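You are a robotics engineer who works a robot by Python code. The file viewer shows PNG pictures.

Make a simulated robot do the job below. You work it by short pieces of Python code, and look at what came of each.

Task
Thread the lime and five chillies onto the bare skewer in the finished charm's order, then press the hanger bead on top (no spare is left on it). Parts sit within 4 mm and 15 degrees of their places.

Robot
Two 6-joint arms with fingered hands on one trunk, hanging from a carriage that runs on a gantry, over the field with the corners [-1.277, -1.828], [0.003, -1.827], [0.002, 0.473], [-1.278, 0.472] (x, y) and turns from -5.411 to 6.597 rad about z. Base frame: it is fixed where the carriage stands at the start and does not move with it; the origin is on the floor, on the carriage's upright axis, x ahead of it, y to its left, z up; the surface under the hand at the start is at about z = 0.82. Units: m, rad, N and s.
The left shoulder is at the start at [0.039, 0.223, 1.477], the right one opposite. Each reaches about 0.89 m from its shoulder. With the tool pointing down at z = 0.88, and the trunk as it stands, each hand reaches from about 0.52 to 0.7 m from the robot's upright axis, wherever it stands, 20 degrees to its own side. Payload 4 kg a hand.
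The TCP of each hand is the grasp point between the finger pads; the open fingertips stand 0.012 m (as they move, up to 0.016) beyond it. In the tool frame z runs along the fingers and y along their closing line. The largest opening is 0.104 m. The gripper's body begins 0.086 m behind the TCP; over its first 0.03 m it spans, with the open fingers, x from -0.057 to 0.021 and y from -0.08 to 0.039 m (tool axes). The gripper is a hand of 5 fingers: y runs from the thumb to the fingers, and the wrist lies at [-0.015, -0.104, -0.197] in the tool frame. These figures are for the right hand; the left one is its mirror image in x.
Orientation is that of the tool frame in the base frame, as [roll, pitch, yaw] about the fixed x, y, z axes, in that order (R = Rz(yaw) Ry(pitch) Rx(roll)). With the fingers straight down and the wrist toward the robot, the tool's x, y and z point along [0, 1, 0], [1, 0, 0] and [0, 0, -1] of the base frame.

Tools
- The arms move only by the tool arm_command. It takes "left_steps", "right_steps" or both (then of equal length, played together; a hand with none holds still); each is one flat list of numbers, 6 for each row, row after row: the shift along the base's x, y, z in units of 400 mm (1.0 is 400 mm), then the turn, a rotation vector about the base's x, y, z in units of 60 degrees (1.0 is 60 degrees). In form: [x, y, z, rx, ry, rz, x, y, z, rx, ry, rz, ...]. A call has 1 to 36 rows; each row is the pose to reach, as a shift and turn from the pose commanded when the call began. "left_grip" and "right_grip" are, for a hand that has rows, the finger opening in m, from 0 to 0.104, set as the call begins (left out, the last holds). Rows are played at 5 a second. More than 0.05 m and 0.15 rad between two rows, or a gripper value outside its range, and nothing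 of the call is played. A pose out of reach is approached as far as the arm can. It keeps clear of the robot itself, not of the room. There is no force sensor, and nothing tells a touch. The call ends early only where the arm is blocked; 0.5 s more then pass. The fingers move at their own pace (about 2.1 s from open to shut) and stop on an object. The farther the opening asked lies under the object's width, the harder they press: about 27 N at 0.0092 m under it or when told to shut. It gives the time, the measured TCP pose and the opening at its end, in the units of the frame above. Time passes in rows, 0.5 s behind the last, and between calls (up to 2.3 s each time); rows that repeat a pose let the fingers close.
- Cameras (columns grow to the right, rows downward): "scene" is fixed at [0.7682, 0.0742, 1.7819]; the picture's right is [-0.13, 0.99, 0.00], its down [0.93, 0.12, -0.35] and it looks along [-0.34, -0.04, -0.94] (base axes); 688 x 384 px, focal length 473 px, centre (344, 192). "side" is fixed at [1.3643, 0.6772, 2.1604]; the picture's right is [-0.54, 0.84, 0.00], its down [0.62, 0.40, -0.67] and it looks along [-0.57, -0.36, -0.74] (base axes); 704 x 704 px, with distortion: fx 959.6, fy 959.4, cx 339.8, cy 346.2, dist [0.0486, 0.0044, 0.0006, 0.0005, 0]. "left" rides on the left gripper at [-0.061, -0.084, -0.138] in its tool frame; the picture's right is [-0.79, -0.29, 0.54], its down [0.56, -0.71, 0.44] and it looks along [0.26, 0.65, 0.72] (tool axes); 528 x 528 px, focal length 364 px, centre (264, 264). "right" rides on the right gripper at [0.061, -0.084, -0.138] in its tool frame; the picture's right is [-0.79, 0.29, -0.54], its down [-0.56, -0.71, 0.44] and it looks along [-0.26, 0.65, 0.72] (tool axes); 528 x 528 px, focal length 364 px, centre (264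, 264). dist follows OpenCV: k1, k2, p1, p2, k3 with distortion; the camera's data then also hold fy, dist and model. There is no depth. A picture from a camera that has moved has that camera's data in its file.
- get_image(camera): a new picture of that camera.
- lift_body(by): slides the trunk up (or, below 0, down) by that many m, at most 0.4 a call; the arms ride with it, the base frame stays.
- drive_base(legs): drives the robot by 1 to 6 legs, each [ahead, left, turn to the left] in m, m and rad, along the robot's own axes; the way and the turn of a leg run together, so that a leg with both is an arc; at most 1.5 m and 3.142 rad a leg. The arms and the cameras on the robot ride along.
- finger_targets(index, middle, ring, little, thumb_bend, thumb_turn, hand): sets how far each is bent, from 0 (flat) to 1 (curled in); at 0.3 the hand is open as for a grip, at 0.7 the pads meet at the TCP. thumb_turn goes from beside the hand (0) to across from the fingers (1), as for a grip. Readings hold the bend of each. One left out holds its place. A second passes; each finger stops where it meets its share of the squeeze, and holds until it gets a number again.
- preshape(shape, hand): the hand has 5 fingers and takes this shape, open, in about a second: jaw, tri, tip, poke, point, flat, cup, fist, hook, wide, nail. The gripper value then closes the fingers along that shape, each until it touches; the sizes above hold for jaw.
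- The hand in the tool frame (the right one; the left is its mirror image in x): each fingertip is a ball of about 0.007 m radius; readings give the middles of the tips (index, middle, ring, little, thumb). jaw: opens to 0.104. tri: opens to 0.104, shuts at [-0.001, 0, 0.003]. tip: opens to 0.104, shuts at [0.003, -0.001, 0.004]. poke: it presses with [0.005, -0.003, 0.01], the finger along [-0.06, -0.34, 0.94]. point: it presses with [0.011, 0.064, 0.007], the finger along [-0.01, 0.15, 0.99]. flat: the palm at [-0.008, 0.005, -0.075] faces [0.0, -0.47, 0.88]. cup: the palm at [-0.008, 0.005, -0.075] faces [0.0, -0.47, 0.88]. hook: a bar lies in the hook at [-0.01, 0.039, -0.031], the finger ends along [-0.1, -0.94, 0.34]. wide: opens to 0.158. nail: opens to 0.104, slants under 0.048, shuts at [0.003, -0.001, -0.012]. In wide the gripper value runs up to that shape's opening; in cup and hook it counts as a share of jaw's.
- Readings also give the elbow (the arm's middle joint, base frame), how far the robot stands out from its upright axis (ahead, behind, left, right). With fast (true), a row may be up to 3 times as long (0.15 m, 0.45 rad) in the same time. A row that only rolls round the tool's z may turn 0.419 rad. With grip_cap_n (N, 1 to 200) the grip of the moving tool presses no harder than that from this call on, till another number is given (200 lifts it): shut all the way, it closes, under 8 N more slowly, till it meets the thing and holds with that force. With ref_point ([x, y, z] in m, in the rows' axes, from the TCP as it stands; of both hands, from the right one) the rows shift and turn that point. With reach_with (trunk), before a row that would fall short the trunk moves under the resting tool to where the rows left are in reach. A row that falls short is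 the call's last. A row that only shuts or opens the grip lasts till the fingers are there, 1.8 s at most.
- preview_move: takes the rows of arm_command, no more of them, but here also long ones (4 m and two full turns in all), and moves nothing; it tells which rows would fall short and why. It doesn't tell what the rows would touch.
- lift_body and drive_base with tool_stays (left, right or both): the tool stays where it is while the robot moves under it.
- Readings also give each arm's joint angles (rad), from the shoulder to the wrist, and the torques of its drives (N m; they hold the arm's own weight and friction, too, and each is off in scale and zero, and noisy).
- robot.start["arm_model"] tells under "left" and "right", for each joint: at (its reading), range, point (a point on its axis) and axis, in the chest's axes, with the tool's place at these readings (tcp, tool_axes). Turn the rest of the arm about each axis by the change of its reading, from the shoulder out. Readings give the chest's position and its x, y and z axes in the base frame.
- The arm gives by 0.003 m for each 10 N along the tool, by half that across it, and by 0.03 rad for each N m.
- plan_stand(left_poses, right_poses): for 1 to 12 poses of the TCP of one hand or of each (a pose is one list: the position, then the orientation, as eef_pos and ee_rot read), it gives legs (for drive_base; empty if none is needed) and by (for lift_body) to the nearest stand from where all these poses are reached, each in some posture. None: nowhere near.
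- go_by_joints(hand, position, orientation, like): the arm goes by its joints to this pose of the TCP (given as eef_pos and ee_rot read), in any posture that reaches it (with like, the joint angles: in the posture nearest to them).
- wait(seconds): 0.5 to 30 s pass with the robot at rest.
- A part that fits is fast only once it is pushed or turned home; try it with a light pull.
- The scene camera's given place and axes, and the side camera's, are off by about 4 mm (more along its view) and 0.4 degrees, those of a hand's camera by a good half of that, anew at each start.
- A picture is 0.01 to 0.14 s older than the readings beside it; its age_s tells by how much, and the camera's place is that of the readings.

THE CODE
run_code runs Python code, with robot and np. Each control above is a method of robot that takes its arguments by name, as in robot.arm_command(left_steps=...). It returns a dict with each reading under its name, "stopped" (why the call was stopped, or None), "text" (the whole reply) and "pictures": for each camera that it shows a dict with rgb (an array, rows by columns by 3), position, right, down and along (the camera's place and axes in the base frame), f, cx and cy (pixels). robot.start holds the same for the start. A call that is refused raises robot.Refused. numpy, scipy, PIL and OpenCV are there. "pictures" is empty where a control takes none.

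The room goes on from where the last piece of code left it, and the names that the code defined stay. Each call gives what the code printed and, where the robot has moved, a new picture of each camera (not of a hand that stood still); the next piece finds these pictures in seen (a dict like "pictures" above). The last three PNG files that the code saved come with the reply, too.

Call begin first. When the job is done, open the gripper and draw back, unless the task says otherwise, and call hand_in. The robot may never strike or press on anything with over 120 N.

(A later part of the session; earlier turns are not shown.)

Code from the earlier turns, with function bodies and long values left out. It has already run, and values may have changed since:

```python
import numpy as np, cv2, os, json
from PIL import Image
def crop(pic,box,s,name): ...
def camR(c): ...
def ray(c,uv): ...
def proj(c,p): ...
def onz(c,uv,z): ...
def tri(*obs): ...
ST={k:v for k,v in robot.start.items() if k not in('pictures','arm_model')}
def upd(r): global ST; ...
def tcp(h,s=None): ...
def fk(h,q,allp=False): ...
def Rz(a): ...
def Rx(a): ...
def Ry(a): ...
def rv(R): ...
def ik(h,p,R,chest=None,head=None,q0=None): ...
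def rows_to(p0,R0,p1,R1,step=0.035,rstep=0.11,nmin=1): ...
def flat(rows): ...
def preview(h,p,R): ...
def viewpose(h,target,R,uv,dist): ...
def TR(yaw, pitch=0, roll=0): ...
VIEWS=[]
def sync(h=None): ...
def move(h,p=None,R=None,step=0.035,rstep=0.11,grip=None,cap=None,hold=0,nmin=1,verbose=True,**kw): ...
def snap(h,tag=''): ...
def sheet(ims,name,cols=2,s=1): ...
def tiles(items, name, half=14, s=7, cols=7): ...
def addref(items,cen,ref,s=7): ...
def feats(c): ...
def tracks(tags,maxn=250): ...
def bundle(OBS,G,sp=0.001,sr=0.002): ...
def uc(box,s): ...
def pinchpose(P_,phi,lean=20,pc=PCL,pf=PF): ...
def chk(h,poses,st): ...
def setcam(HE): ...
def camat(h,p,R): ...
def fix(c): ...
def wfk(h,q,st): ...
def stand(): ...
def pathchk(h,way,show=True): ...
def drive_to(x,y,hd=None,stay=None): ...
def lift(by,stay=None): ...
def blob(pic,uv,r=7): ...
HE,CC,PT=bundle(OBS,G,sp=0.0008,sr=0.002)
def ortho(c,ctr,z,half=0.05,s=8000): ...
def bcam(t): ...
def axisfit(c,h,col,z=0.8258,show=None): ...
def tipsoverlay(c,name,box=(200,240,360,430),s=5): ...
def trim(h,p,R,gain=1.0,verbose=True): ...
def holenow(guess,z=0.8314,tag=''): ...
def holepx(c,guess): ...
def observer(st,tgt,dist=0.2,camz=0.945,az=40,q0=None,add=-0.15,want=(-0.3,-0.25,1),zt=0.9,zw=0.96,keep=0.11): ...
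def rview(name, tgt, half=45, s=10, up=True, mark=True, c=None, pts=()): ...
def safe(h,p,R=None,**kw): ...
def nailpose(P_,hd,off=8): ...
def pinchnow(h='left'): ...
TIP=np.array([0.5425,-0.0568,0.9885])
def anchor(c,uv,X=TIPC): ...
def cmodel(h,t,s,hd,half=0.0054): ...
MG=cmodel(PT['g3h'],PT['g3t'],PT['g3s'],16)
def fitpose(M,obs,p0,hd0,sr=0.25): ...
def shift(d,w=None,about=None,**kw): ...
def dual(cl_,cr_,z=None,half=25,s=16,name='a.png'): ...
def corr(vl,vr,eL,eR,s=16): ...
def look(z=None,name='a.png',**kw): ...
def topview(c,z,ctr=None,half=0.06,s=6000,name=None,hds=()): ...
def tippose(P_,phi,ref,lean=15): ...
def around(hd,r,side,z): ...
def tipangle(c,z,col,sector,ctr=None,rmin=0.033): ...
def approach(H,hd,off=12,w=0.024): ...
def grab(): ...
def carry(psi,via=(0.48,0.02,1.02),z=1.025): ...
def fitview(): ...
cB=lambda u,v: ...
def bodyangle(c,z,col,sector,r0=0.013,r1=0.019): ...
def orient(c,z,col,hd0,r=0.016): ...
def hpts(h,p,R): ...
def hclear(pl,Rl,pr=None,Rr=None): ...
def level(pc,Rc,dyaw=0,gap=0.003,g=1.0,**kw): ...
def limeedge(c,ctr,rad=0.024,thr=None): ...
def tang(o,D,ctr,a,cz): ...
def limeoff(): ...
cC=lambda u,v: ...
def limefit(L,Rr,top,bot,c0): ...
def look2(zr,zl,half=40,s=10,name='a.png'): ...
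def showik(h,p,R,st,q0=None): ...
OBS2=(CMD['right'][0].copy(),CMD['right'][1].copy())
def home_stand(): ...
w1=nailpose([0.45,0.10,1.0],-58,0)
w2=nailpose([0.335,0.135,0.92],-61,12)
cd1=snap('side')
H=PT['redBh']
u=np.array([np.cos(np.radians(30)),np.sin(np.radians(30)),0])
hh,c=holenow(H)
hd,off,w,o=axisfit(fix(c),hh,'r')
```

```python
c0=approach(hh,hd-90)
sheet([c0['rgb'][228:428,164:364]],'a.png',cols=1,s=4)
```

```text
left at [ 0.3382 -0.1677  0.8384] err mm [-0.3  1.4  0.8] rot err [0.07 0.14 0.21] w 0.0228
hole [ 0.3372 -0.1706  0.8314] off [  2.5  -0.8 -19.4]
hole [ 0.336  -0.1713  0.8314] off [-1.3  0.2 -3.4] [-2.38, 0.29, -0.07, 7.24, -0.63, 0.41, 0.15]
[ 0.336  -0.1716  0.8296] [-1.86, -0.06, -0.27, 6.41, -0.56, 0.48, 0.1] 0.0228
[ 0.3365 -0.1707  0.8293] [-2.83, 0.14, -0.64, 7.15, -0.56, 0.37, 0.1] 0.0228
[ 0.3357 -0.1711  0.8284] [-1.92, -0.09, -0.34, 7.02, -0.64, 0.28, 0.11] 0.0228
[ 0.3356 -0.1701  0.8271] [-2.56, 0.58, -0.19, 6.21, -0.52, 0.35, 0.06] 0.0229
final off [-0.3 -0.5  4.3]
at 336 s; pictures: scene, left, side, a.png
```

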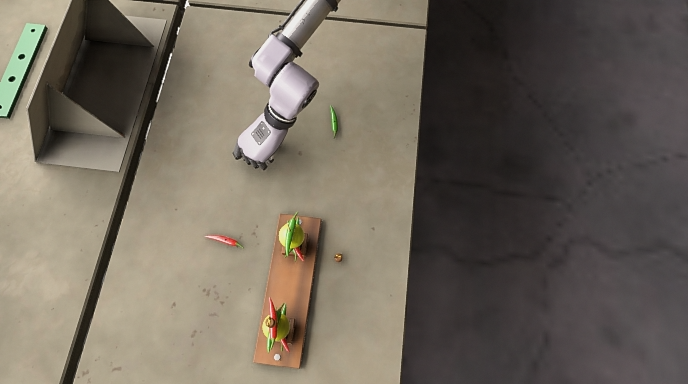

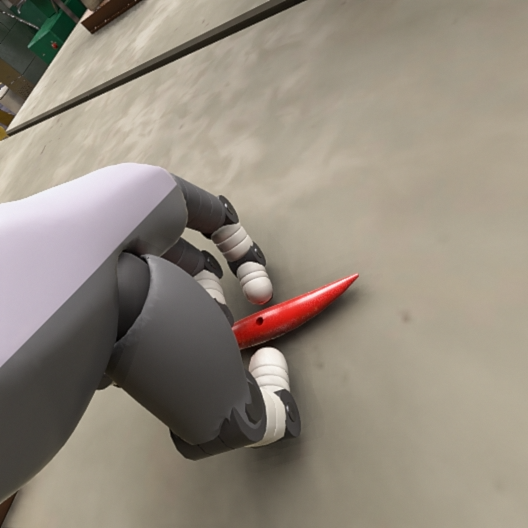

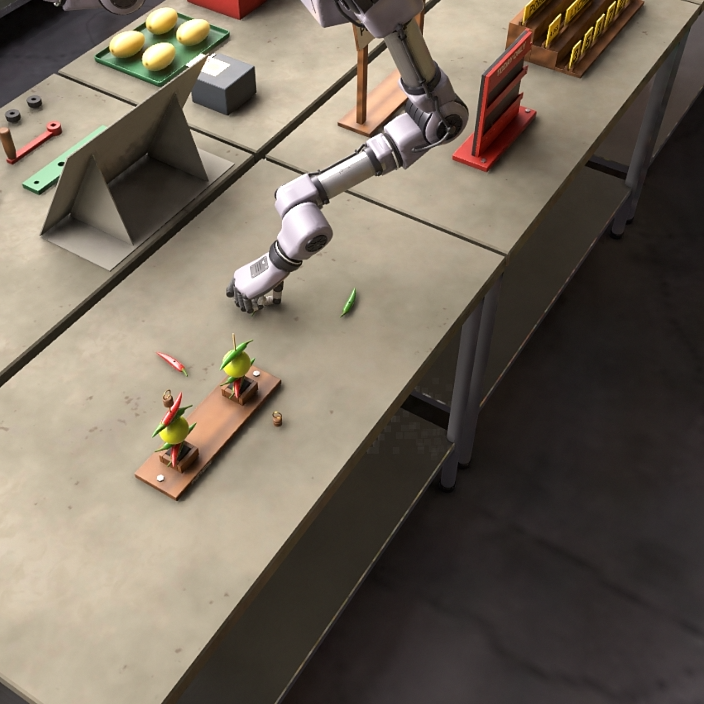

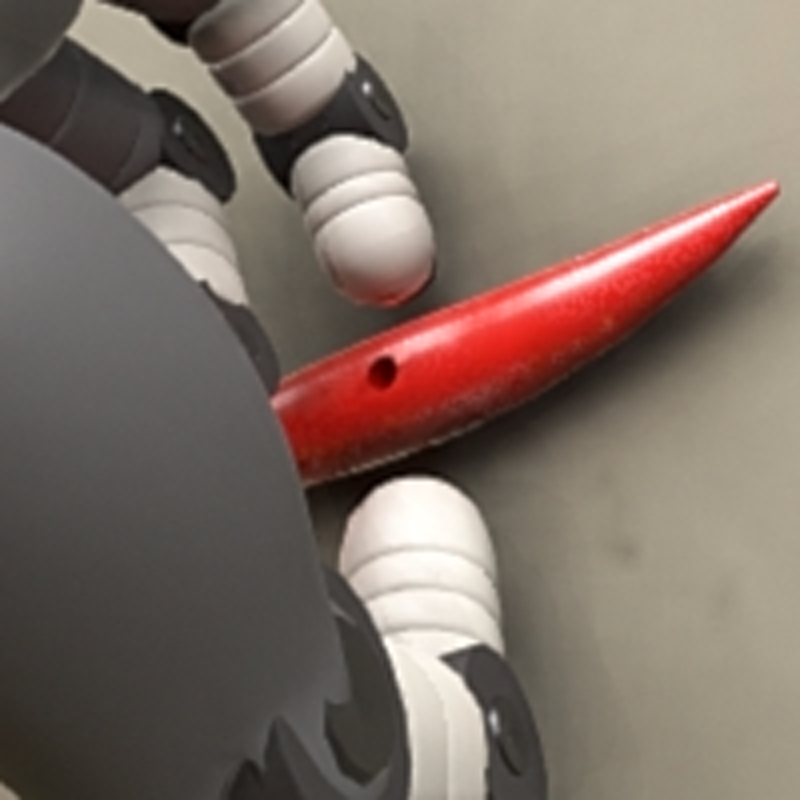

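```python
c1,c2=grab()
print(blob(c1,(262,327),6),blob(c2,(262,327),6),c1['st']['left_width'],c2['st']['left_width'])
sheet([c1['rgb'][228:428,184:384],c2['rgb'][228:428,184:384]],'a.png',cols=2,s=4)
```

```text
left at [ 0.339 -0.168  0.815] err mm [-0.6  1.6  0.5] rot err [0.07 0.14 0.21] w 0.0091
left at [ 0.3391 -0.169   0.8247] err mm [-0.5  0.6  0.2] rot err [0.07 0.14 0.21] w 0.0085
left at [ 0.3401 -0.168   0.8346] err mm [0.5 1.6 0.1] rot err [0.07 0.14 0.21] w 0.0085
(array([260.5162, 325.9278]), np.float64(7.002846482976081)) (array([262.8303, 326.3516]), np.float64(6.956418920208716)) 0.0091 0.0085
at 340 s; pictures: scene, left, side, a.png
```

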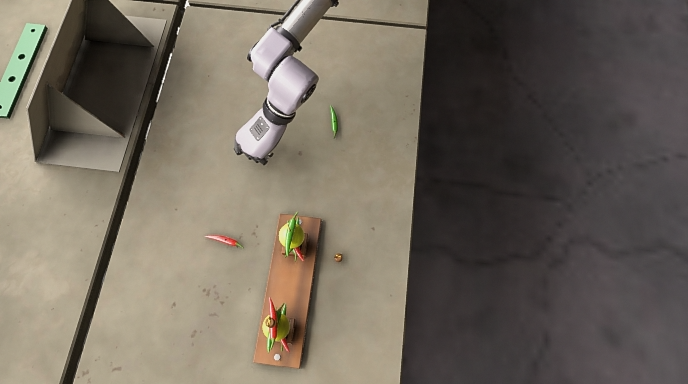

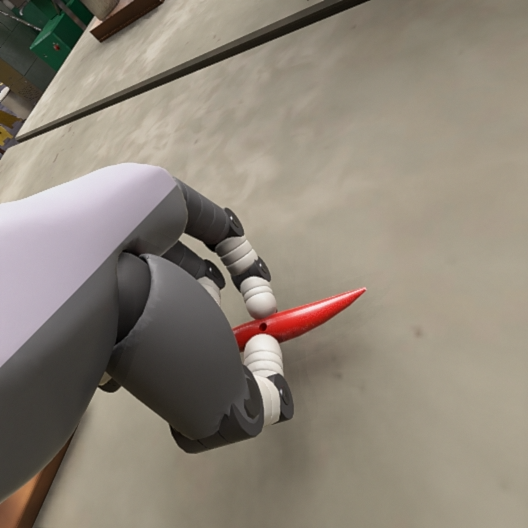

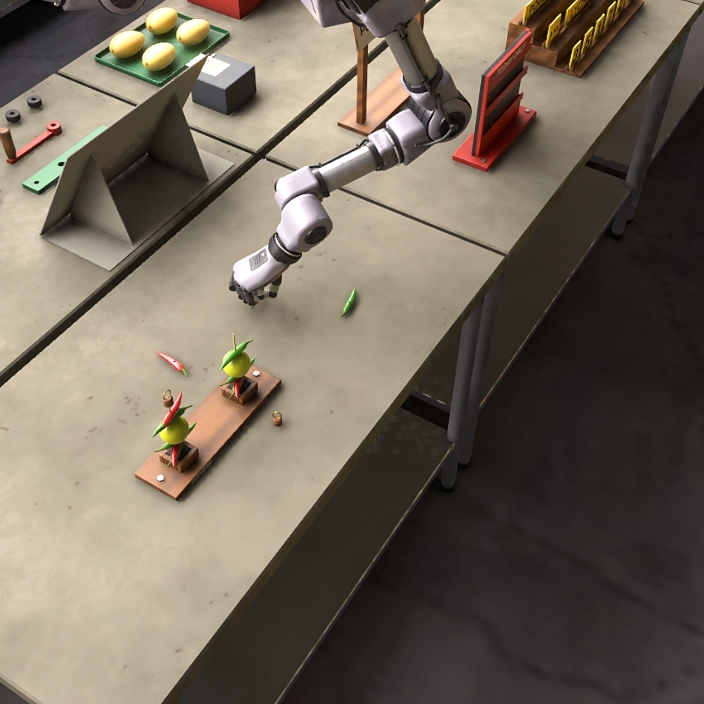

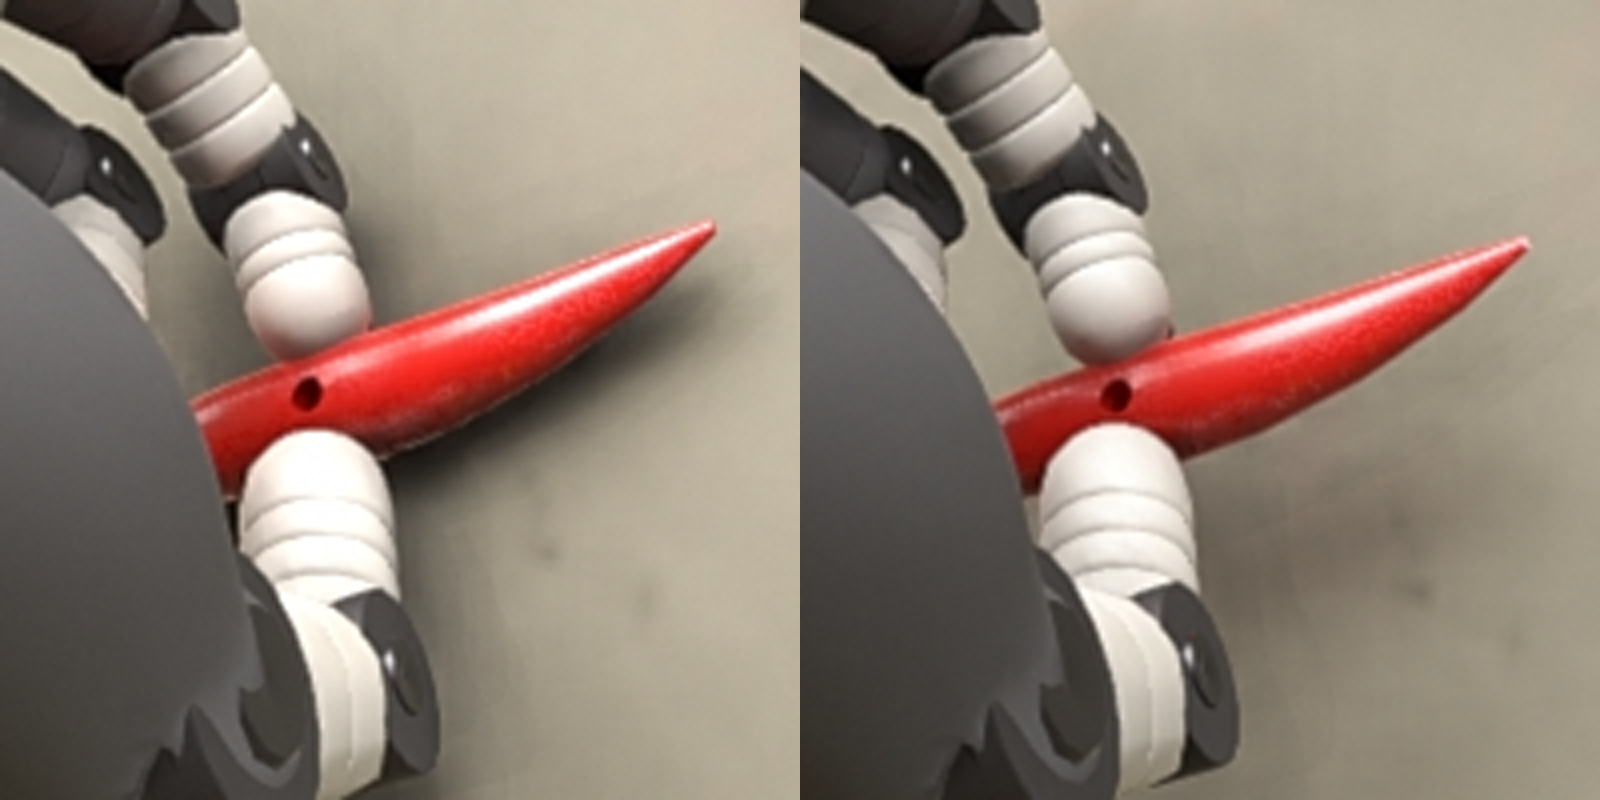

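```python
shift([0.02,-0.01,0.035],step=0.012,cap=3.5)
home_stand()
c=snap('left');print(blob(c,(262,327),6),ST['left_width'])
```

```text
left at [ 0.3585 -0.1797  0.8682] err mm [-1.1 -0.1 -1.3] rot err [0.11 0.1  0.27] w 0.0073
Traceback (most recent call last):
  File "code105", line 2, in <module>
    home_stand()
    ~~~~~~~~~~^^
  File "code90", line 5, in home_stand
    drive_to(*ST['robot x, y, heading'][:2],-34.2);drive_to(-0.005,0.1)
    ~~~~~~~~^^^^^^^^^^^^^^^^^^^^^^^^^^^^^^^^^^^^^^
  File "code24", line 7, in drive_to
    r=upd(robot.drive_base(legs=legs,**kw));sync();print('base',ST['robot x, y, heading'],ST['chest position'],tcp('left')[0],tcp('right')[0])
          ~~~~~~~~~~~~~~~~^^^^^^^^^^^^^^^^
Refused: legs must be a list of 1 to 6 entries
at 342 s; pictures: scene, left, side
```

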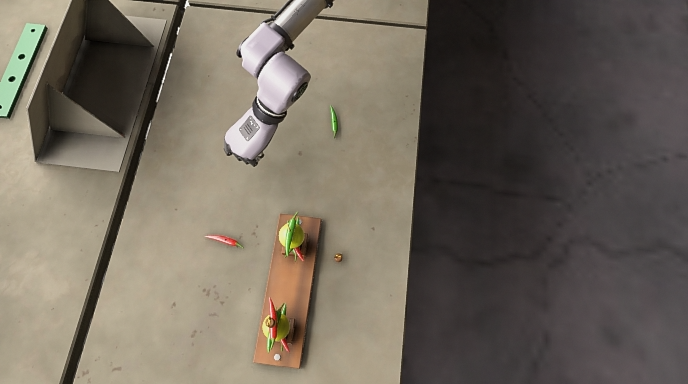

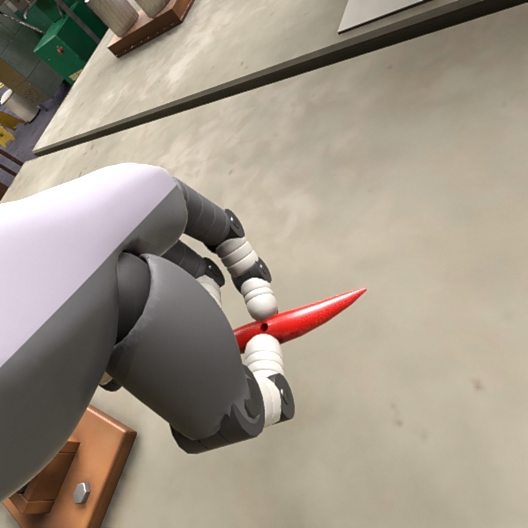

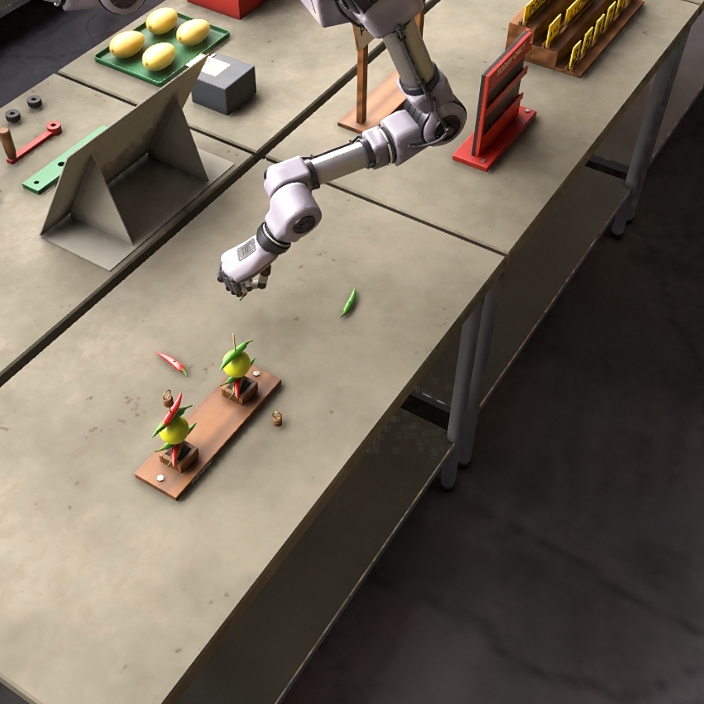

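```python
drive_to(-0.005,0.1)
c=snap('left');print(blob(c,(262,327),6),ST['left_width'])
safe('right',OBS2[0]+[0,-0.06,0.08],OBS2[1]);safe('right',*OBS2)
w0=nailpose([0.41,0.10,0.97],-55,0);w1=nailpose([0.49,0.03,1.025],-62,0);w2=nailpose([TIP[0],TIP[1]-0.002,1.025],-67,0)
print(pathchk('left',[w0,w1,w2]),hclear(*w2))
safe('left',*w0,step=0.025);safe('left',*w1,step=0.025);safe('left',*w2,step=0.02)
cl_,vc=fitview()
```

```text
base [-0.0079, 0.0993, -0.59] [-0.0079, 0.0985, 1.4513] [0.3546 0.1329 0.8685] [ 0.5753 -0.3823  1.2916]
(array([265.1185, 328.0475]), np.float64(7.345679941954893)) 0.0054
right at [ 0.5445 -0.2431  1.0692] err mm [ 1.  -0.6  0.7] rot err [ 0.17 -0.22  0.29] w 0.0114
right at [ 0.5426 -0.1826  0.9905] err mm [-0.9 -0.1  2. ] rot err [ 0.06 -0.11 -0.02] w 0.0114
left margin 0.32 err 0.0 maxdq 0.19 q [-0.37  0.03  0.    2.19  0.25 -1.22 -0.36] wrist [0.366 0.196 1.155] elbow [0.077 0.323 1.12 ]
left margin 0.35 err 0.0 maxdq 0.13 q [ 0.01  0.02  0.    2.05  0.3  -1.47 -0.42] wrist [0.458 0.131 1.21 ] elbow [0.18  0.248 1.108]
left margin 0.3 err 0.0 maxdq 0.18 q [ 0.28 -0.1   0.    1.7   0.24 -1.44 -0.54] wrist [0.519 0.044 1.21 ] elbow [0.235 0.164 1.131]
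True 0.045
left at [0.4134 0.1005 0.9581] err mm [-0.3 -1.2  0.5] rot err [0.04 0.31 0.12] w 0.0051
left at [0.4929 0.0308 1.0134] err mm [-1.  -0.5  0.8] rot err [ 0.18  0.1  -0.04] w 0.005
left at [ 0.547  -0.0596  1.0119] err mm [ 0.5 -1.7 -0.7] rot err [ 0.06  0.09 -0.25] w 0.005
blob (array([264.561 , 328.2897]), np.float64(8.200089145527535)) 0.005
at 353 s; pictures: scene, right, left, side, a.png
```

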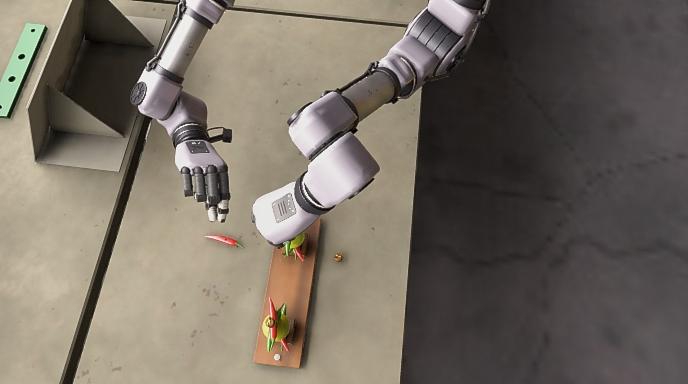

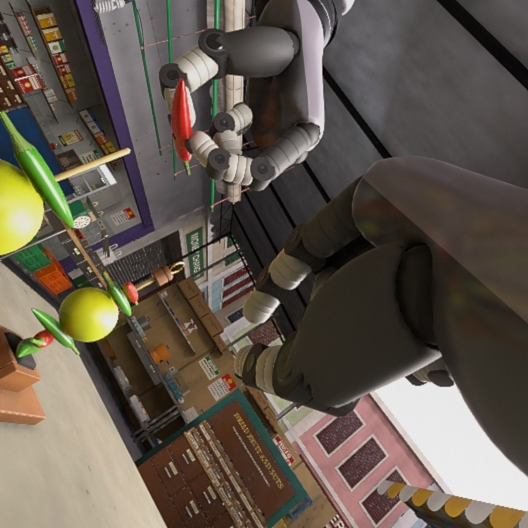

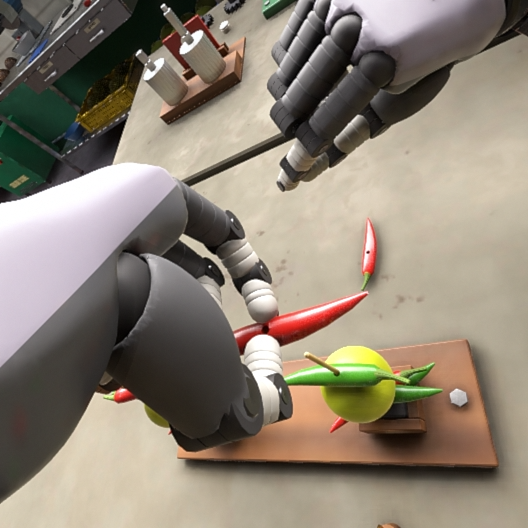

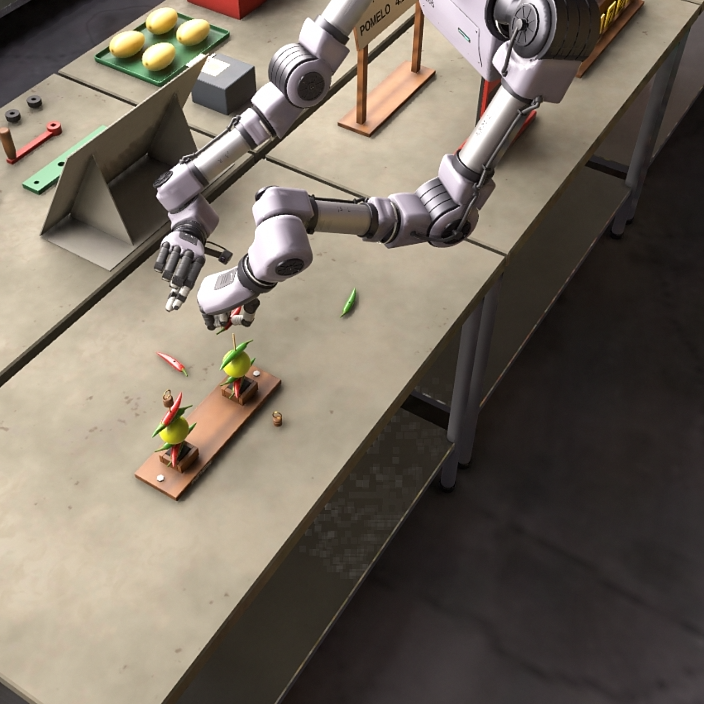

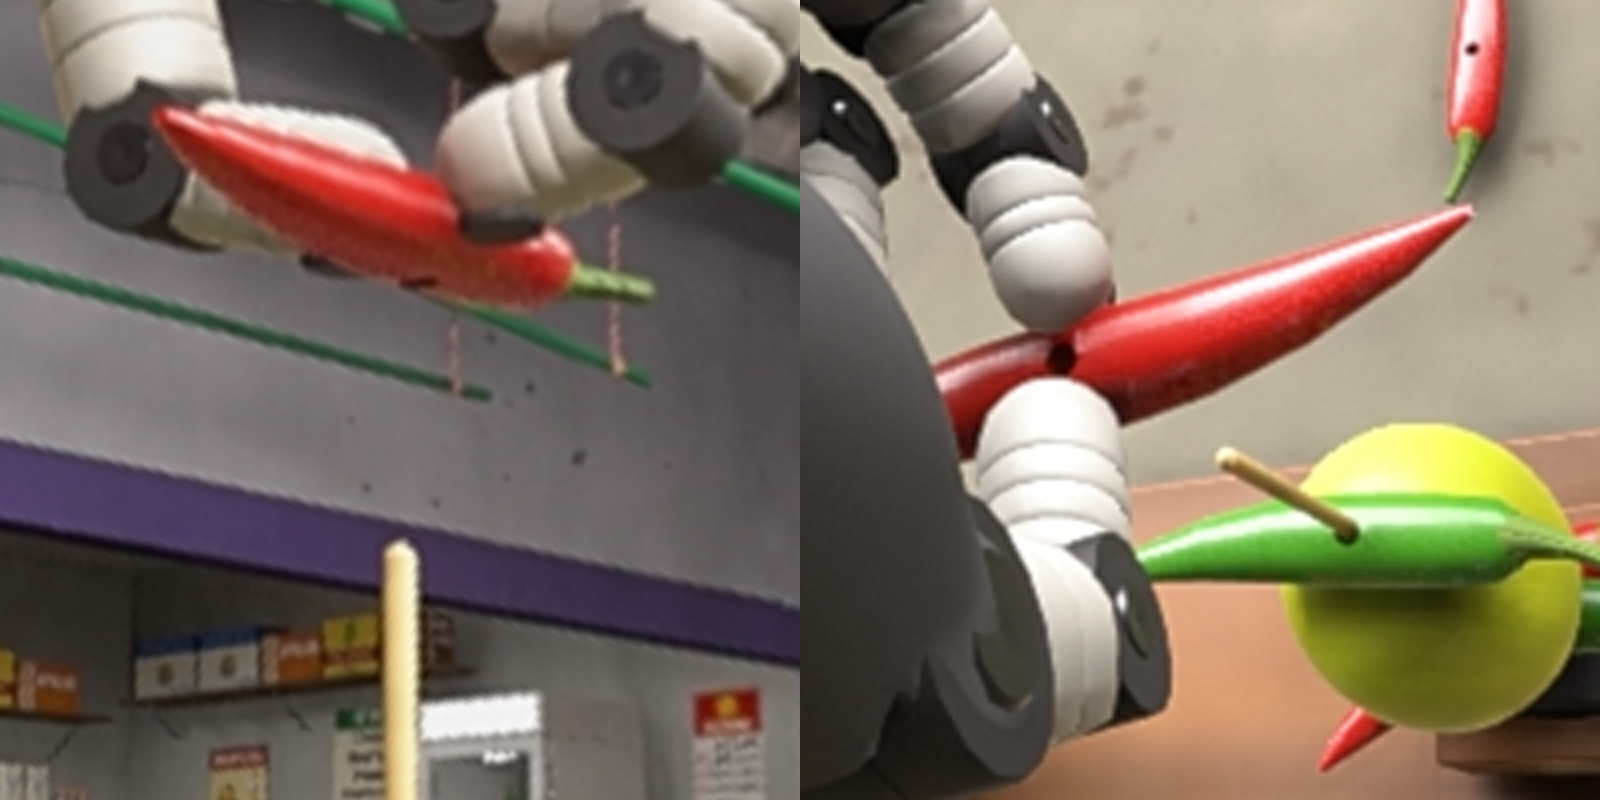

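```python
L,s1=anchor(fix(cl_),cB(1229,458));Rr,s2=anchor(vc,(401,558));print(s1,s2)
pc,Rc=fitpose(MG,[('tip',L,cB(1474,210)),('top',L,cB(1061,357)),('tip',Rr,(155,113)),('stem',Rr,(654,291)),('bot',Rr,(420,283))],pinchnow(),10)
print(pinchnow(),ST['left_fingertips'])
p,R=tcp('left');F=np.array(ST['left_fingertips'])[[0,4]]@R.T+p;print(((F-pc)@Rc*1e3).round(1))
```

```text
[0.0014 0.0001 0.0007] [ 0.      0.0002 -0.0008]
fit cost 0.59 centre [ 0.5436 -0.0581  1.0203] axis [-0.0618  0.0154  0.998 ] chord heading 7.3 bottom-tip [ 1.5 -1.4 26.4] top-tip [ 0.8 -1.3 37.2]
[ 0.5431 -0.0605  1.0243] [[-0.008, 0.0077, -0.011], [0.0102, -0.004, -0.0539], [0.027, -0.0055, -0.0622], [0.043, -0.0077, -0.0682], [0.0, -0.0128, -0.0139]]
[[ -2.1 -11.6   2.5]
 [ -0.2  10.3   5.8]]
at 353 s; pictures: none, as the robot has not moved
```

```python
level(pc,Rc,3.5,0.004,g=0.8)
vl,vr=look()
print(blob(VIEWS[-2],(264,328),5))
```

```text
left at [ 0.5465 -0.0579  0.9895] err mm [ 1.6 -1.7 -0.5] rot err [ 0.   -0.05 -0.24] w 0.005
torq [12.33, -0.41, 0.03, 7.67, -0.34, 0.35, 0.08] w 0.005 pinch [ 0.5432 -0.0592  1.0021]
None
at 354 s; pictures: scene, left, side, a.png
```

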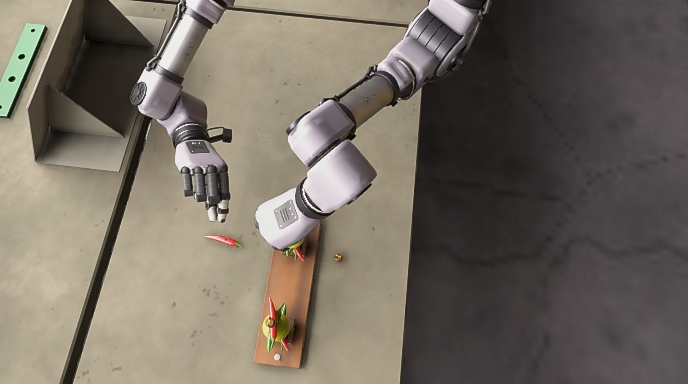

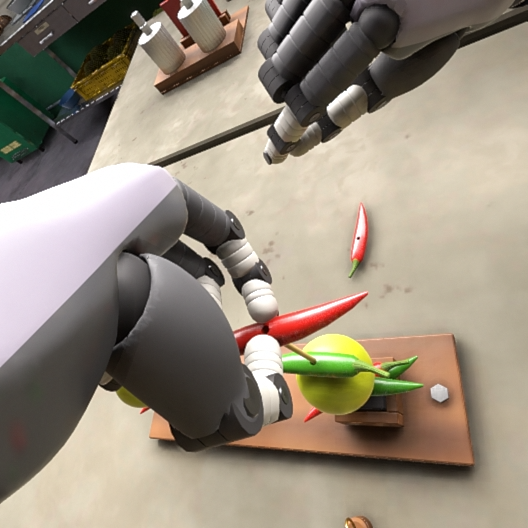

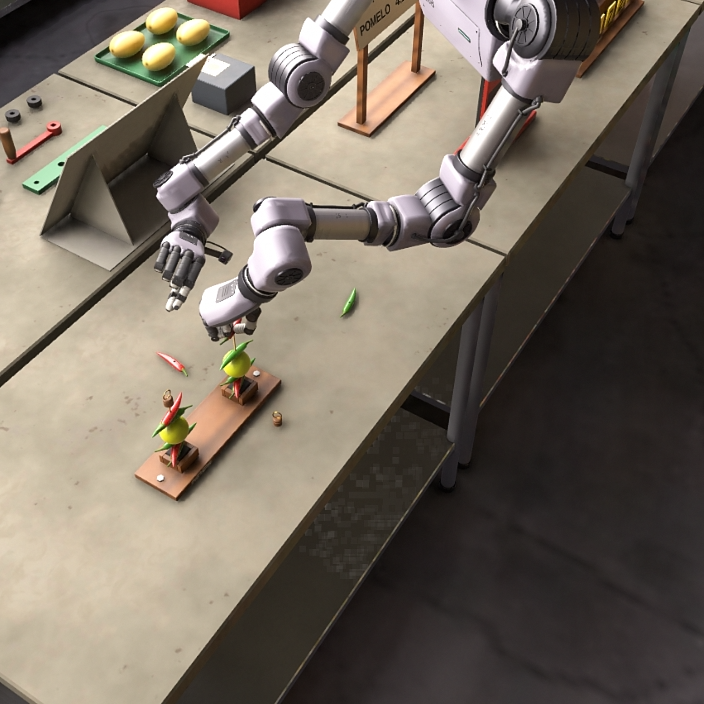

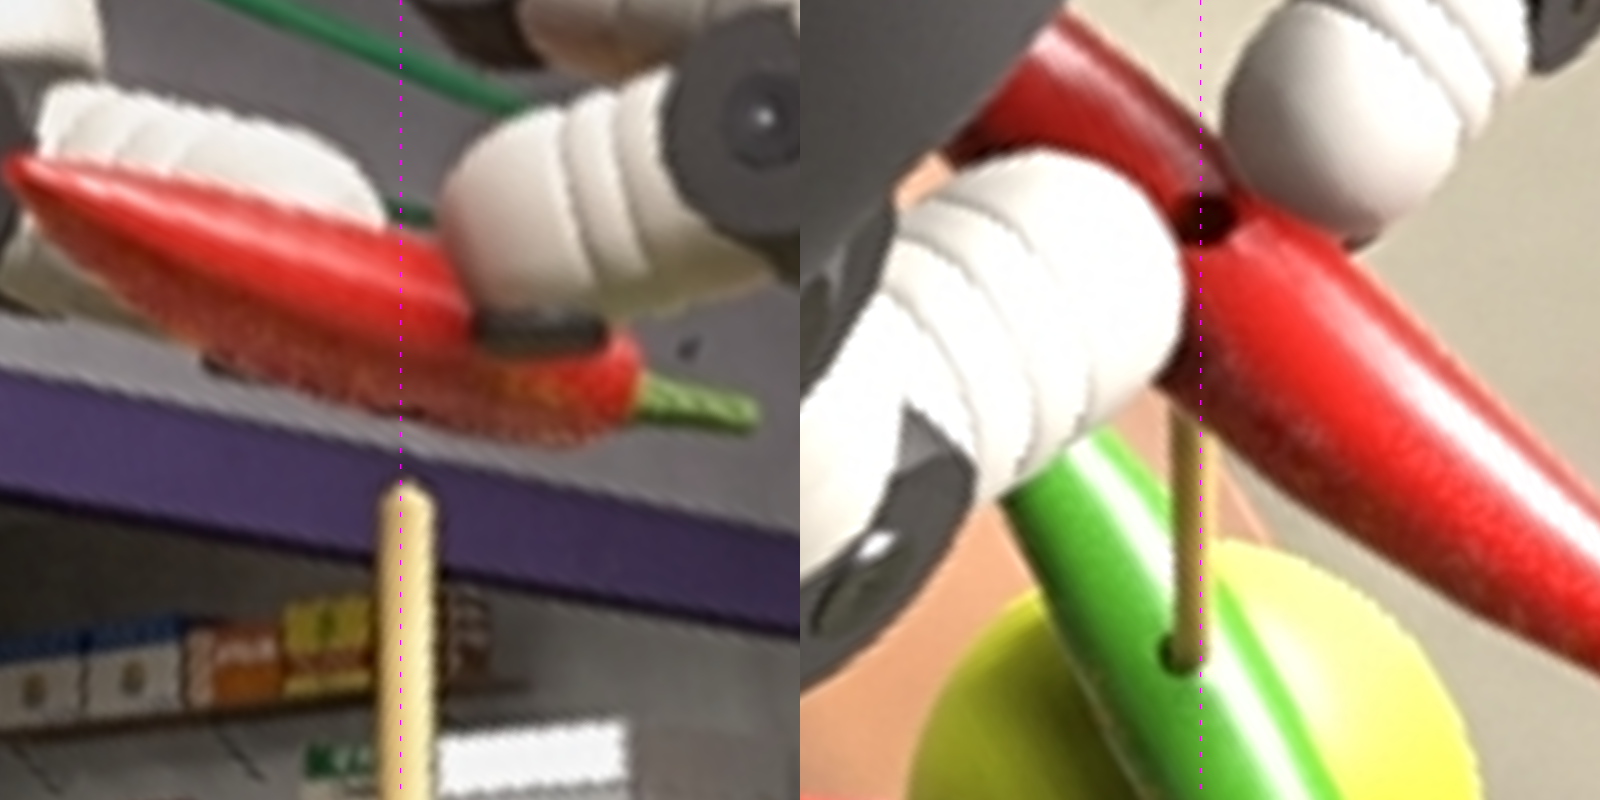

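```python
shift(corr(vl,vr,9,1)+[0,0,-0.008],step=0.002)
vl,vr=look()
```

```text
left at [ 0.5464 -0.0578  0.9822] err mm [ 1.1 -2.   0.2] rot err [-0.02  0.    0.22] w 0.005
torq [12.21, -0.46, -0.39, 7.29, -0.37, 0.38, 0.08] w 0.005 pinch [ 0.5431 -0.0591  0.9948]
at 355 s; pictures: scene, left, side, a.png
```

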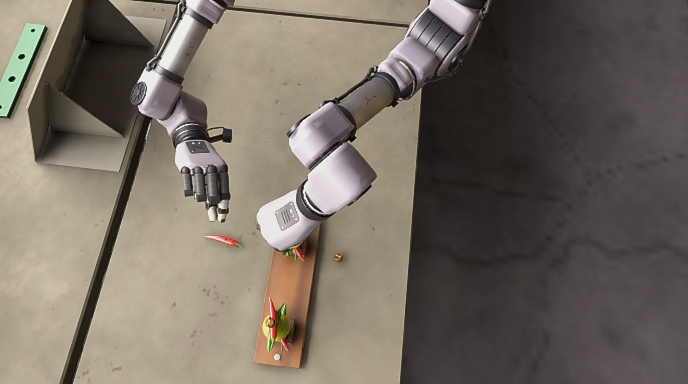

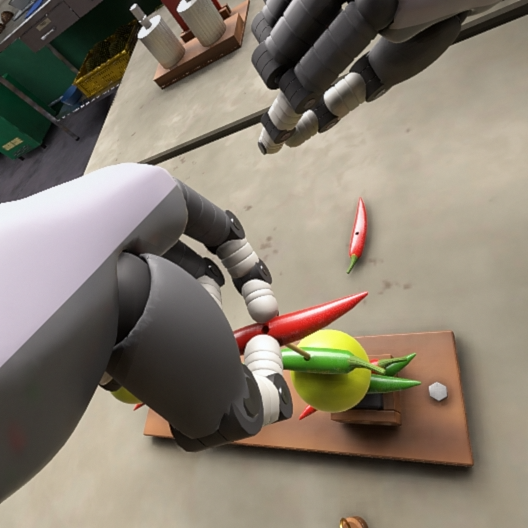

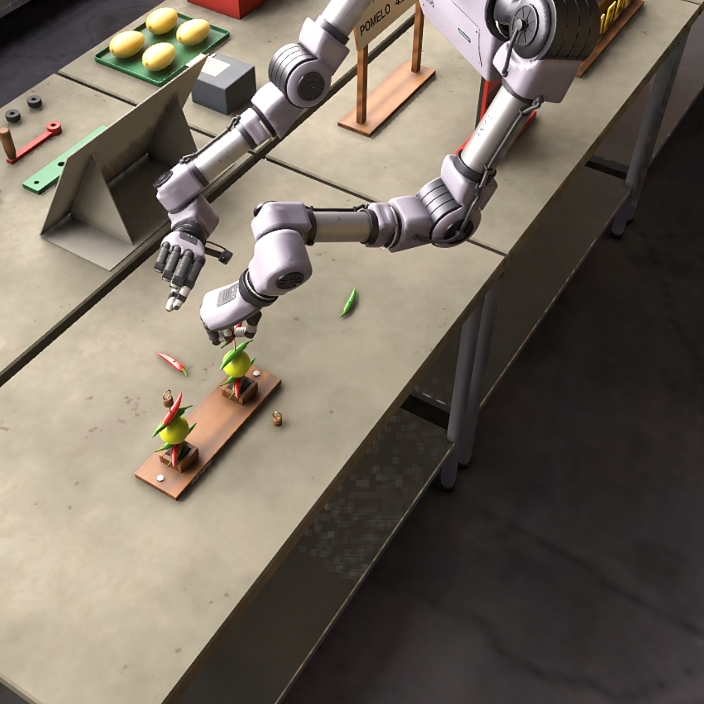

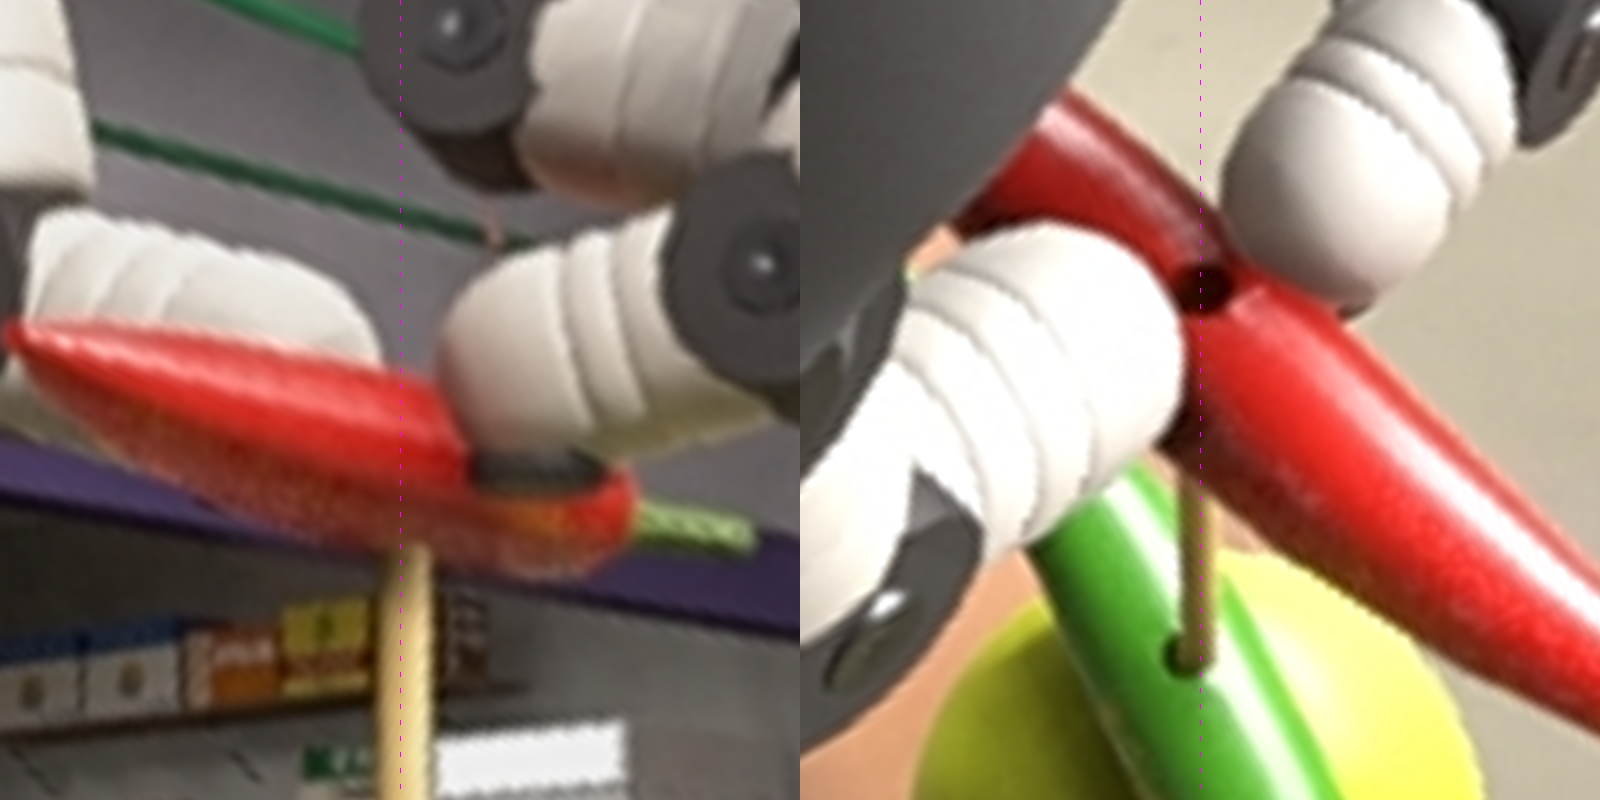

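```python
shift([0,0,-0.012],step=0.002)
vl,vr=look(z=0.984)
```

```text
left at [ 0.5463 -0.057   0.9688] err mm [ 1.  -1.2 -1.2] rot err [-0.02  0.    0.22] w 0.005
torq [12.64, -0.39, -0.24, 7.29, -0.43, 0.41, 0.09] w 0.005 pinch [ 0.543  -0.0583  0.9814]
at 357 s; pictures: scene, left, side, a.png
```

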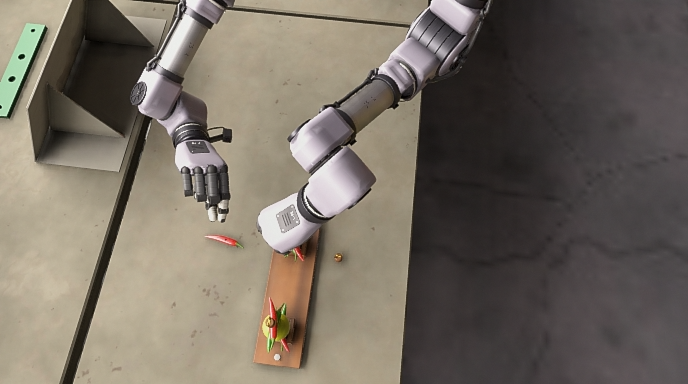

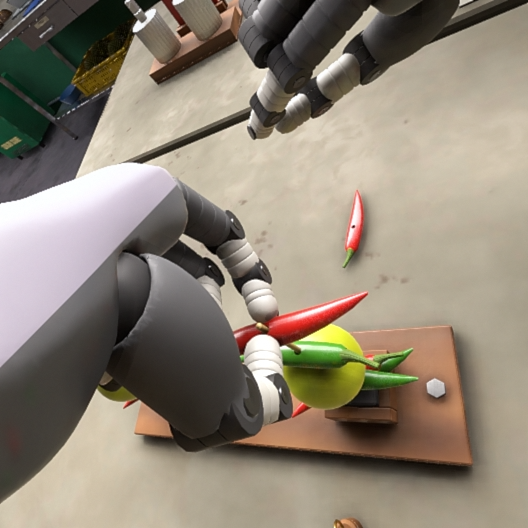

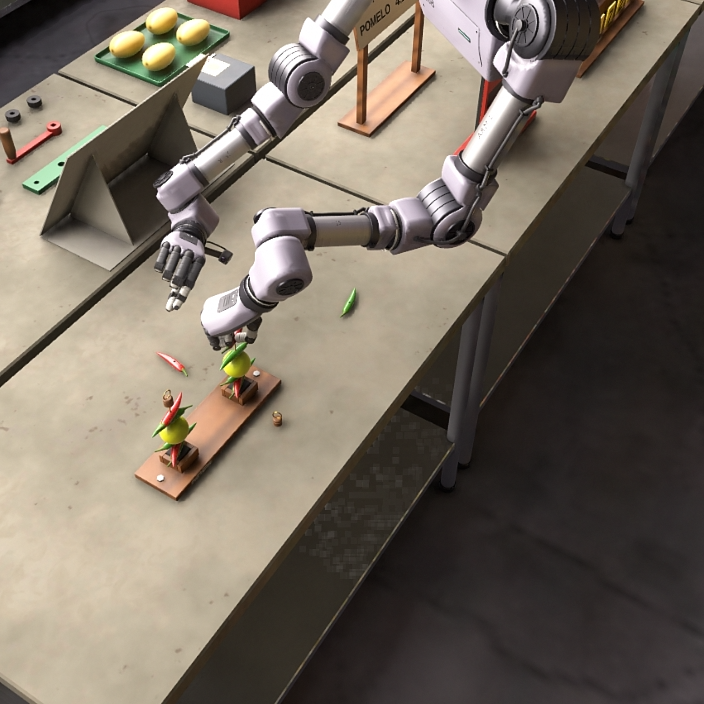

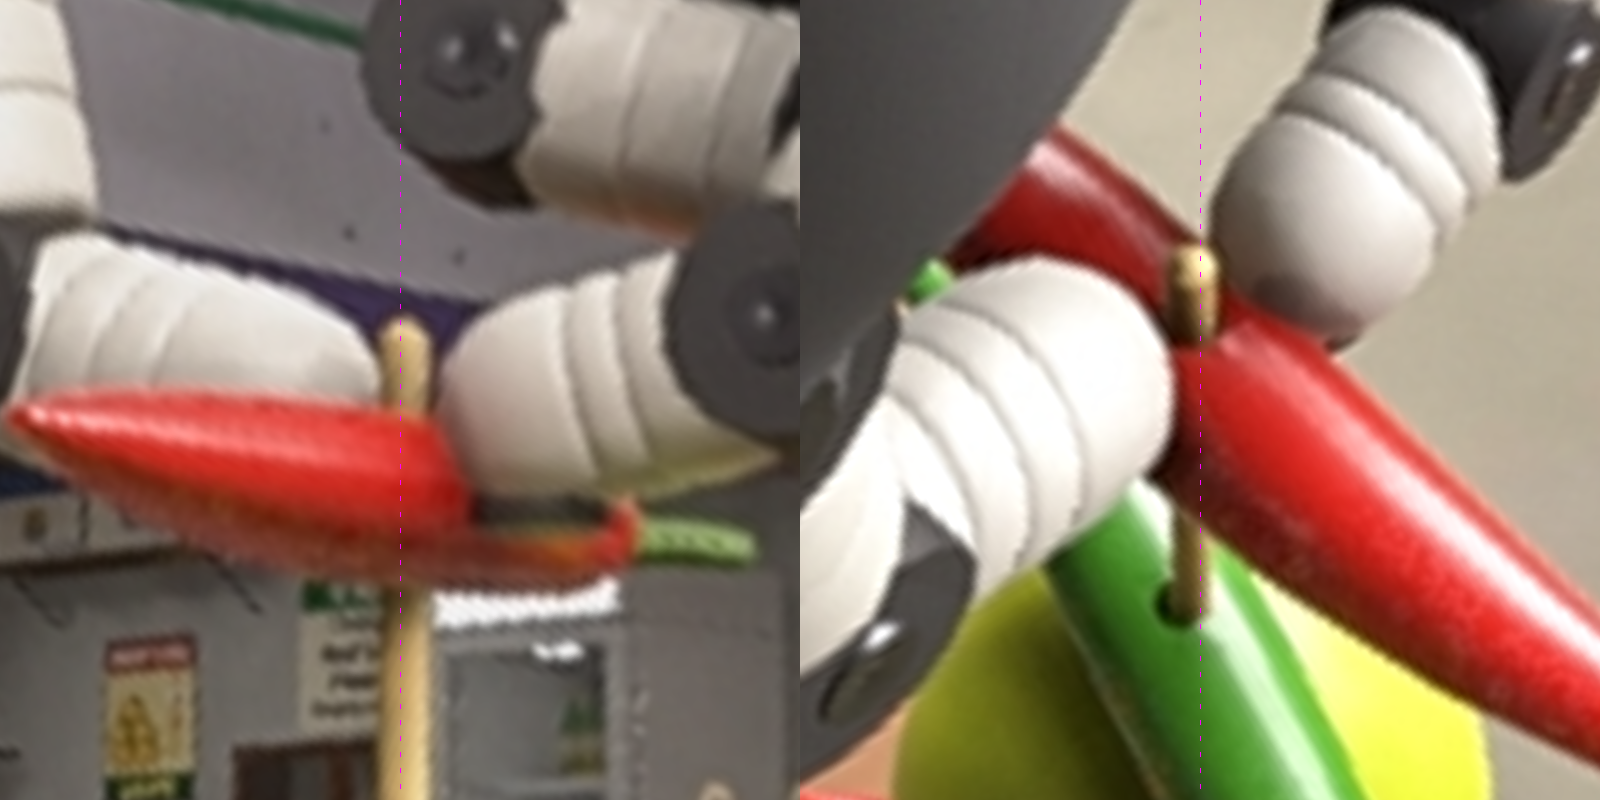

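```python
shift([0,0,-0.019],step=0.003)
vl,vr=look2(0.96,0.955,half=50,s=8)
```

```text
left at [ 0.5455 -0.0564  0.9499] err mm [ 0.2 -0.6 -1.1] rot err [-0.02  0.    0.22] w 0.005
torq [12.96, -1.14, 0.16, 7.18, -0.45, 0.28, 0.09] w 0.005 tcp [ 0.5455 -0.0564  0.9499]
at 358 s; pictures: scene, left, side, a.png
```

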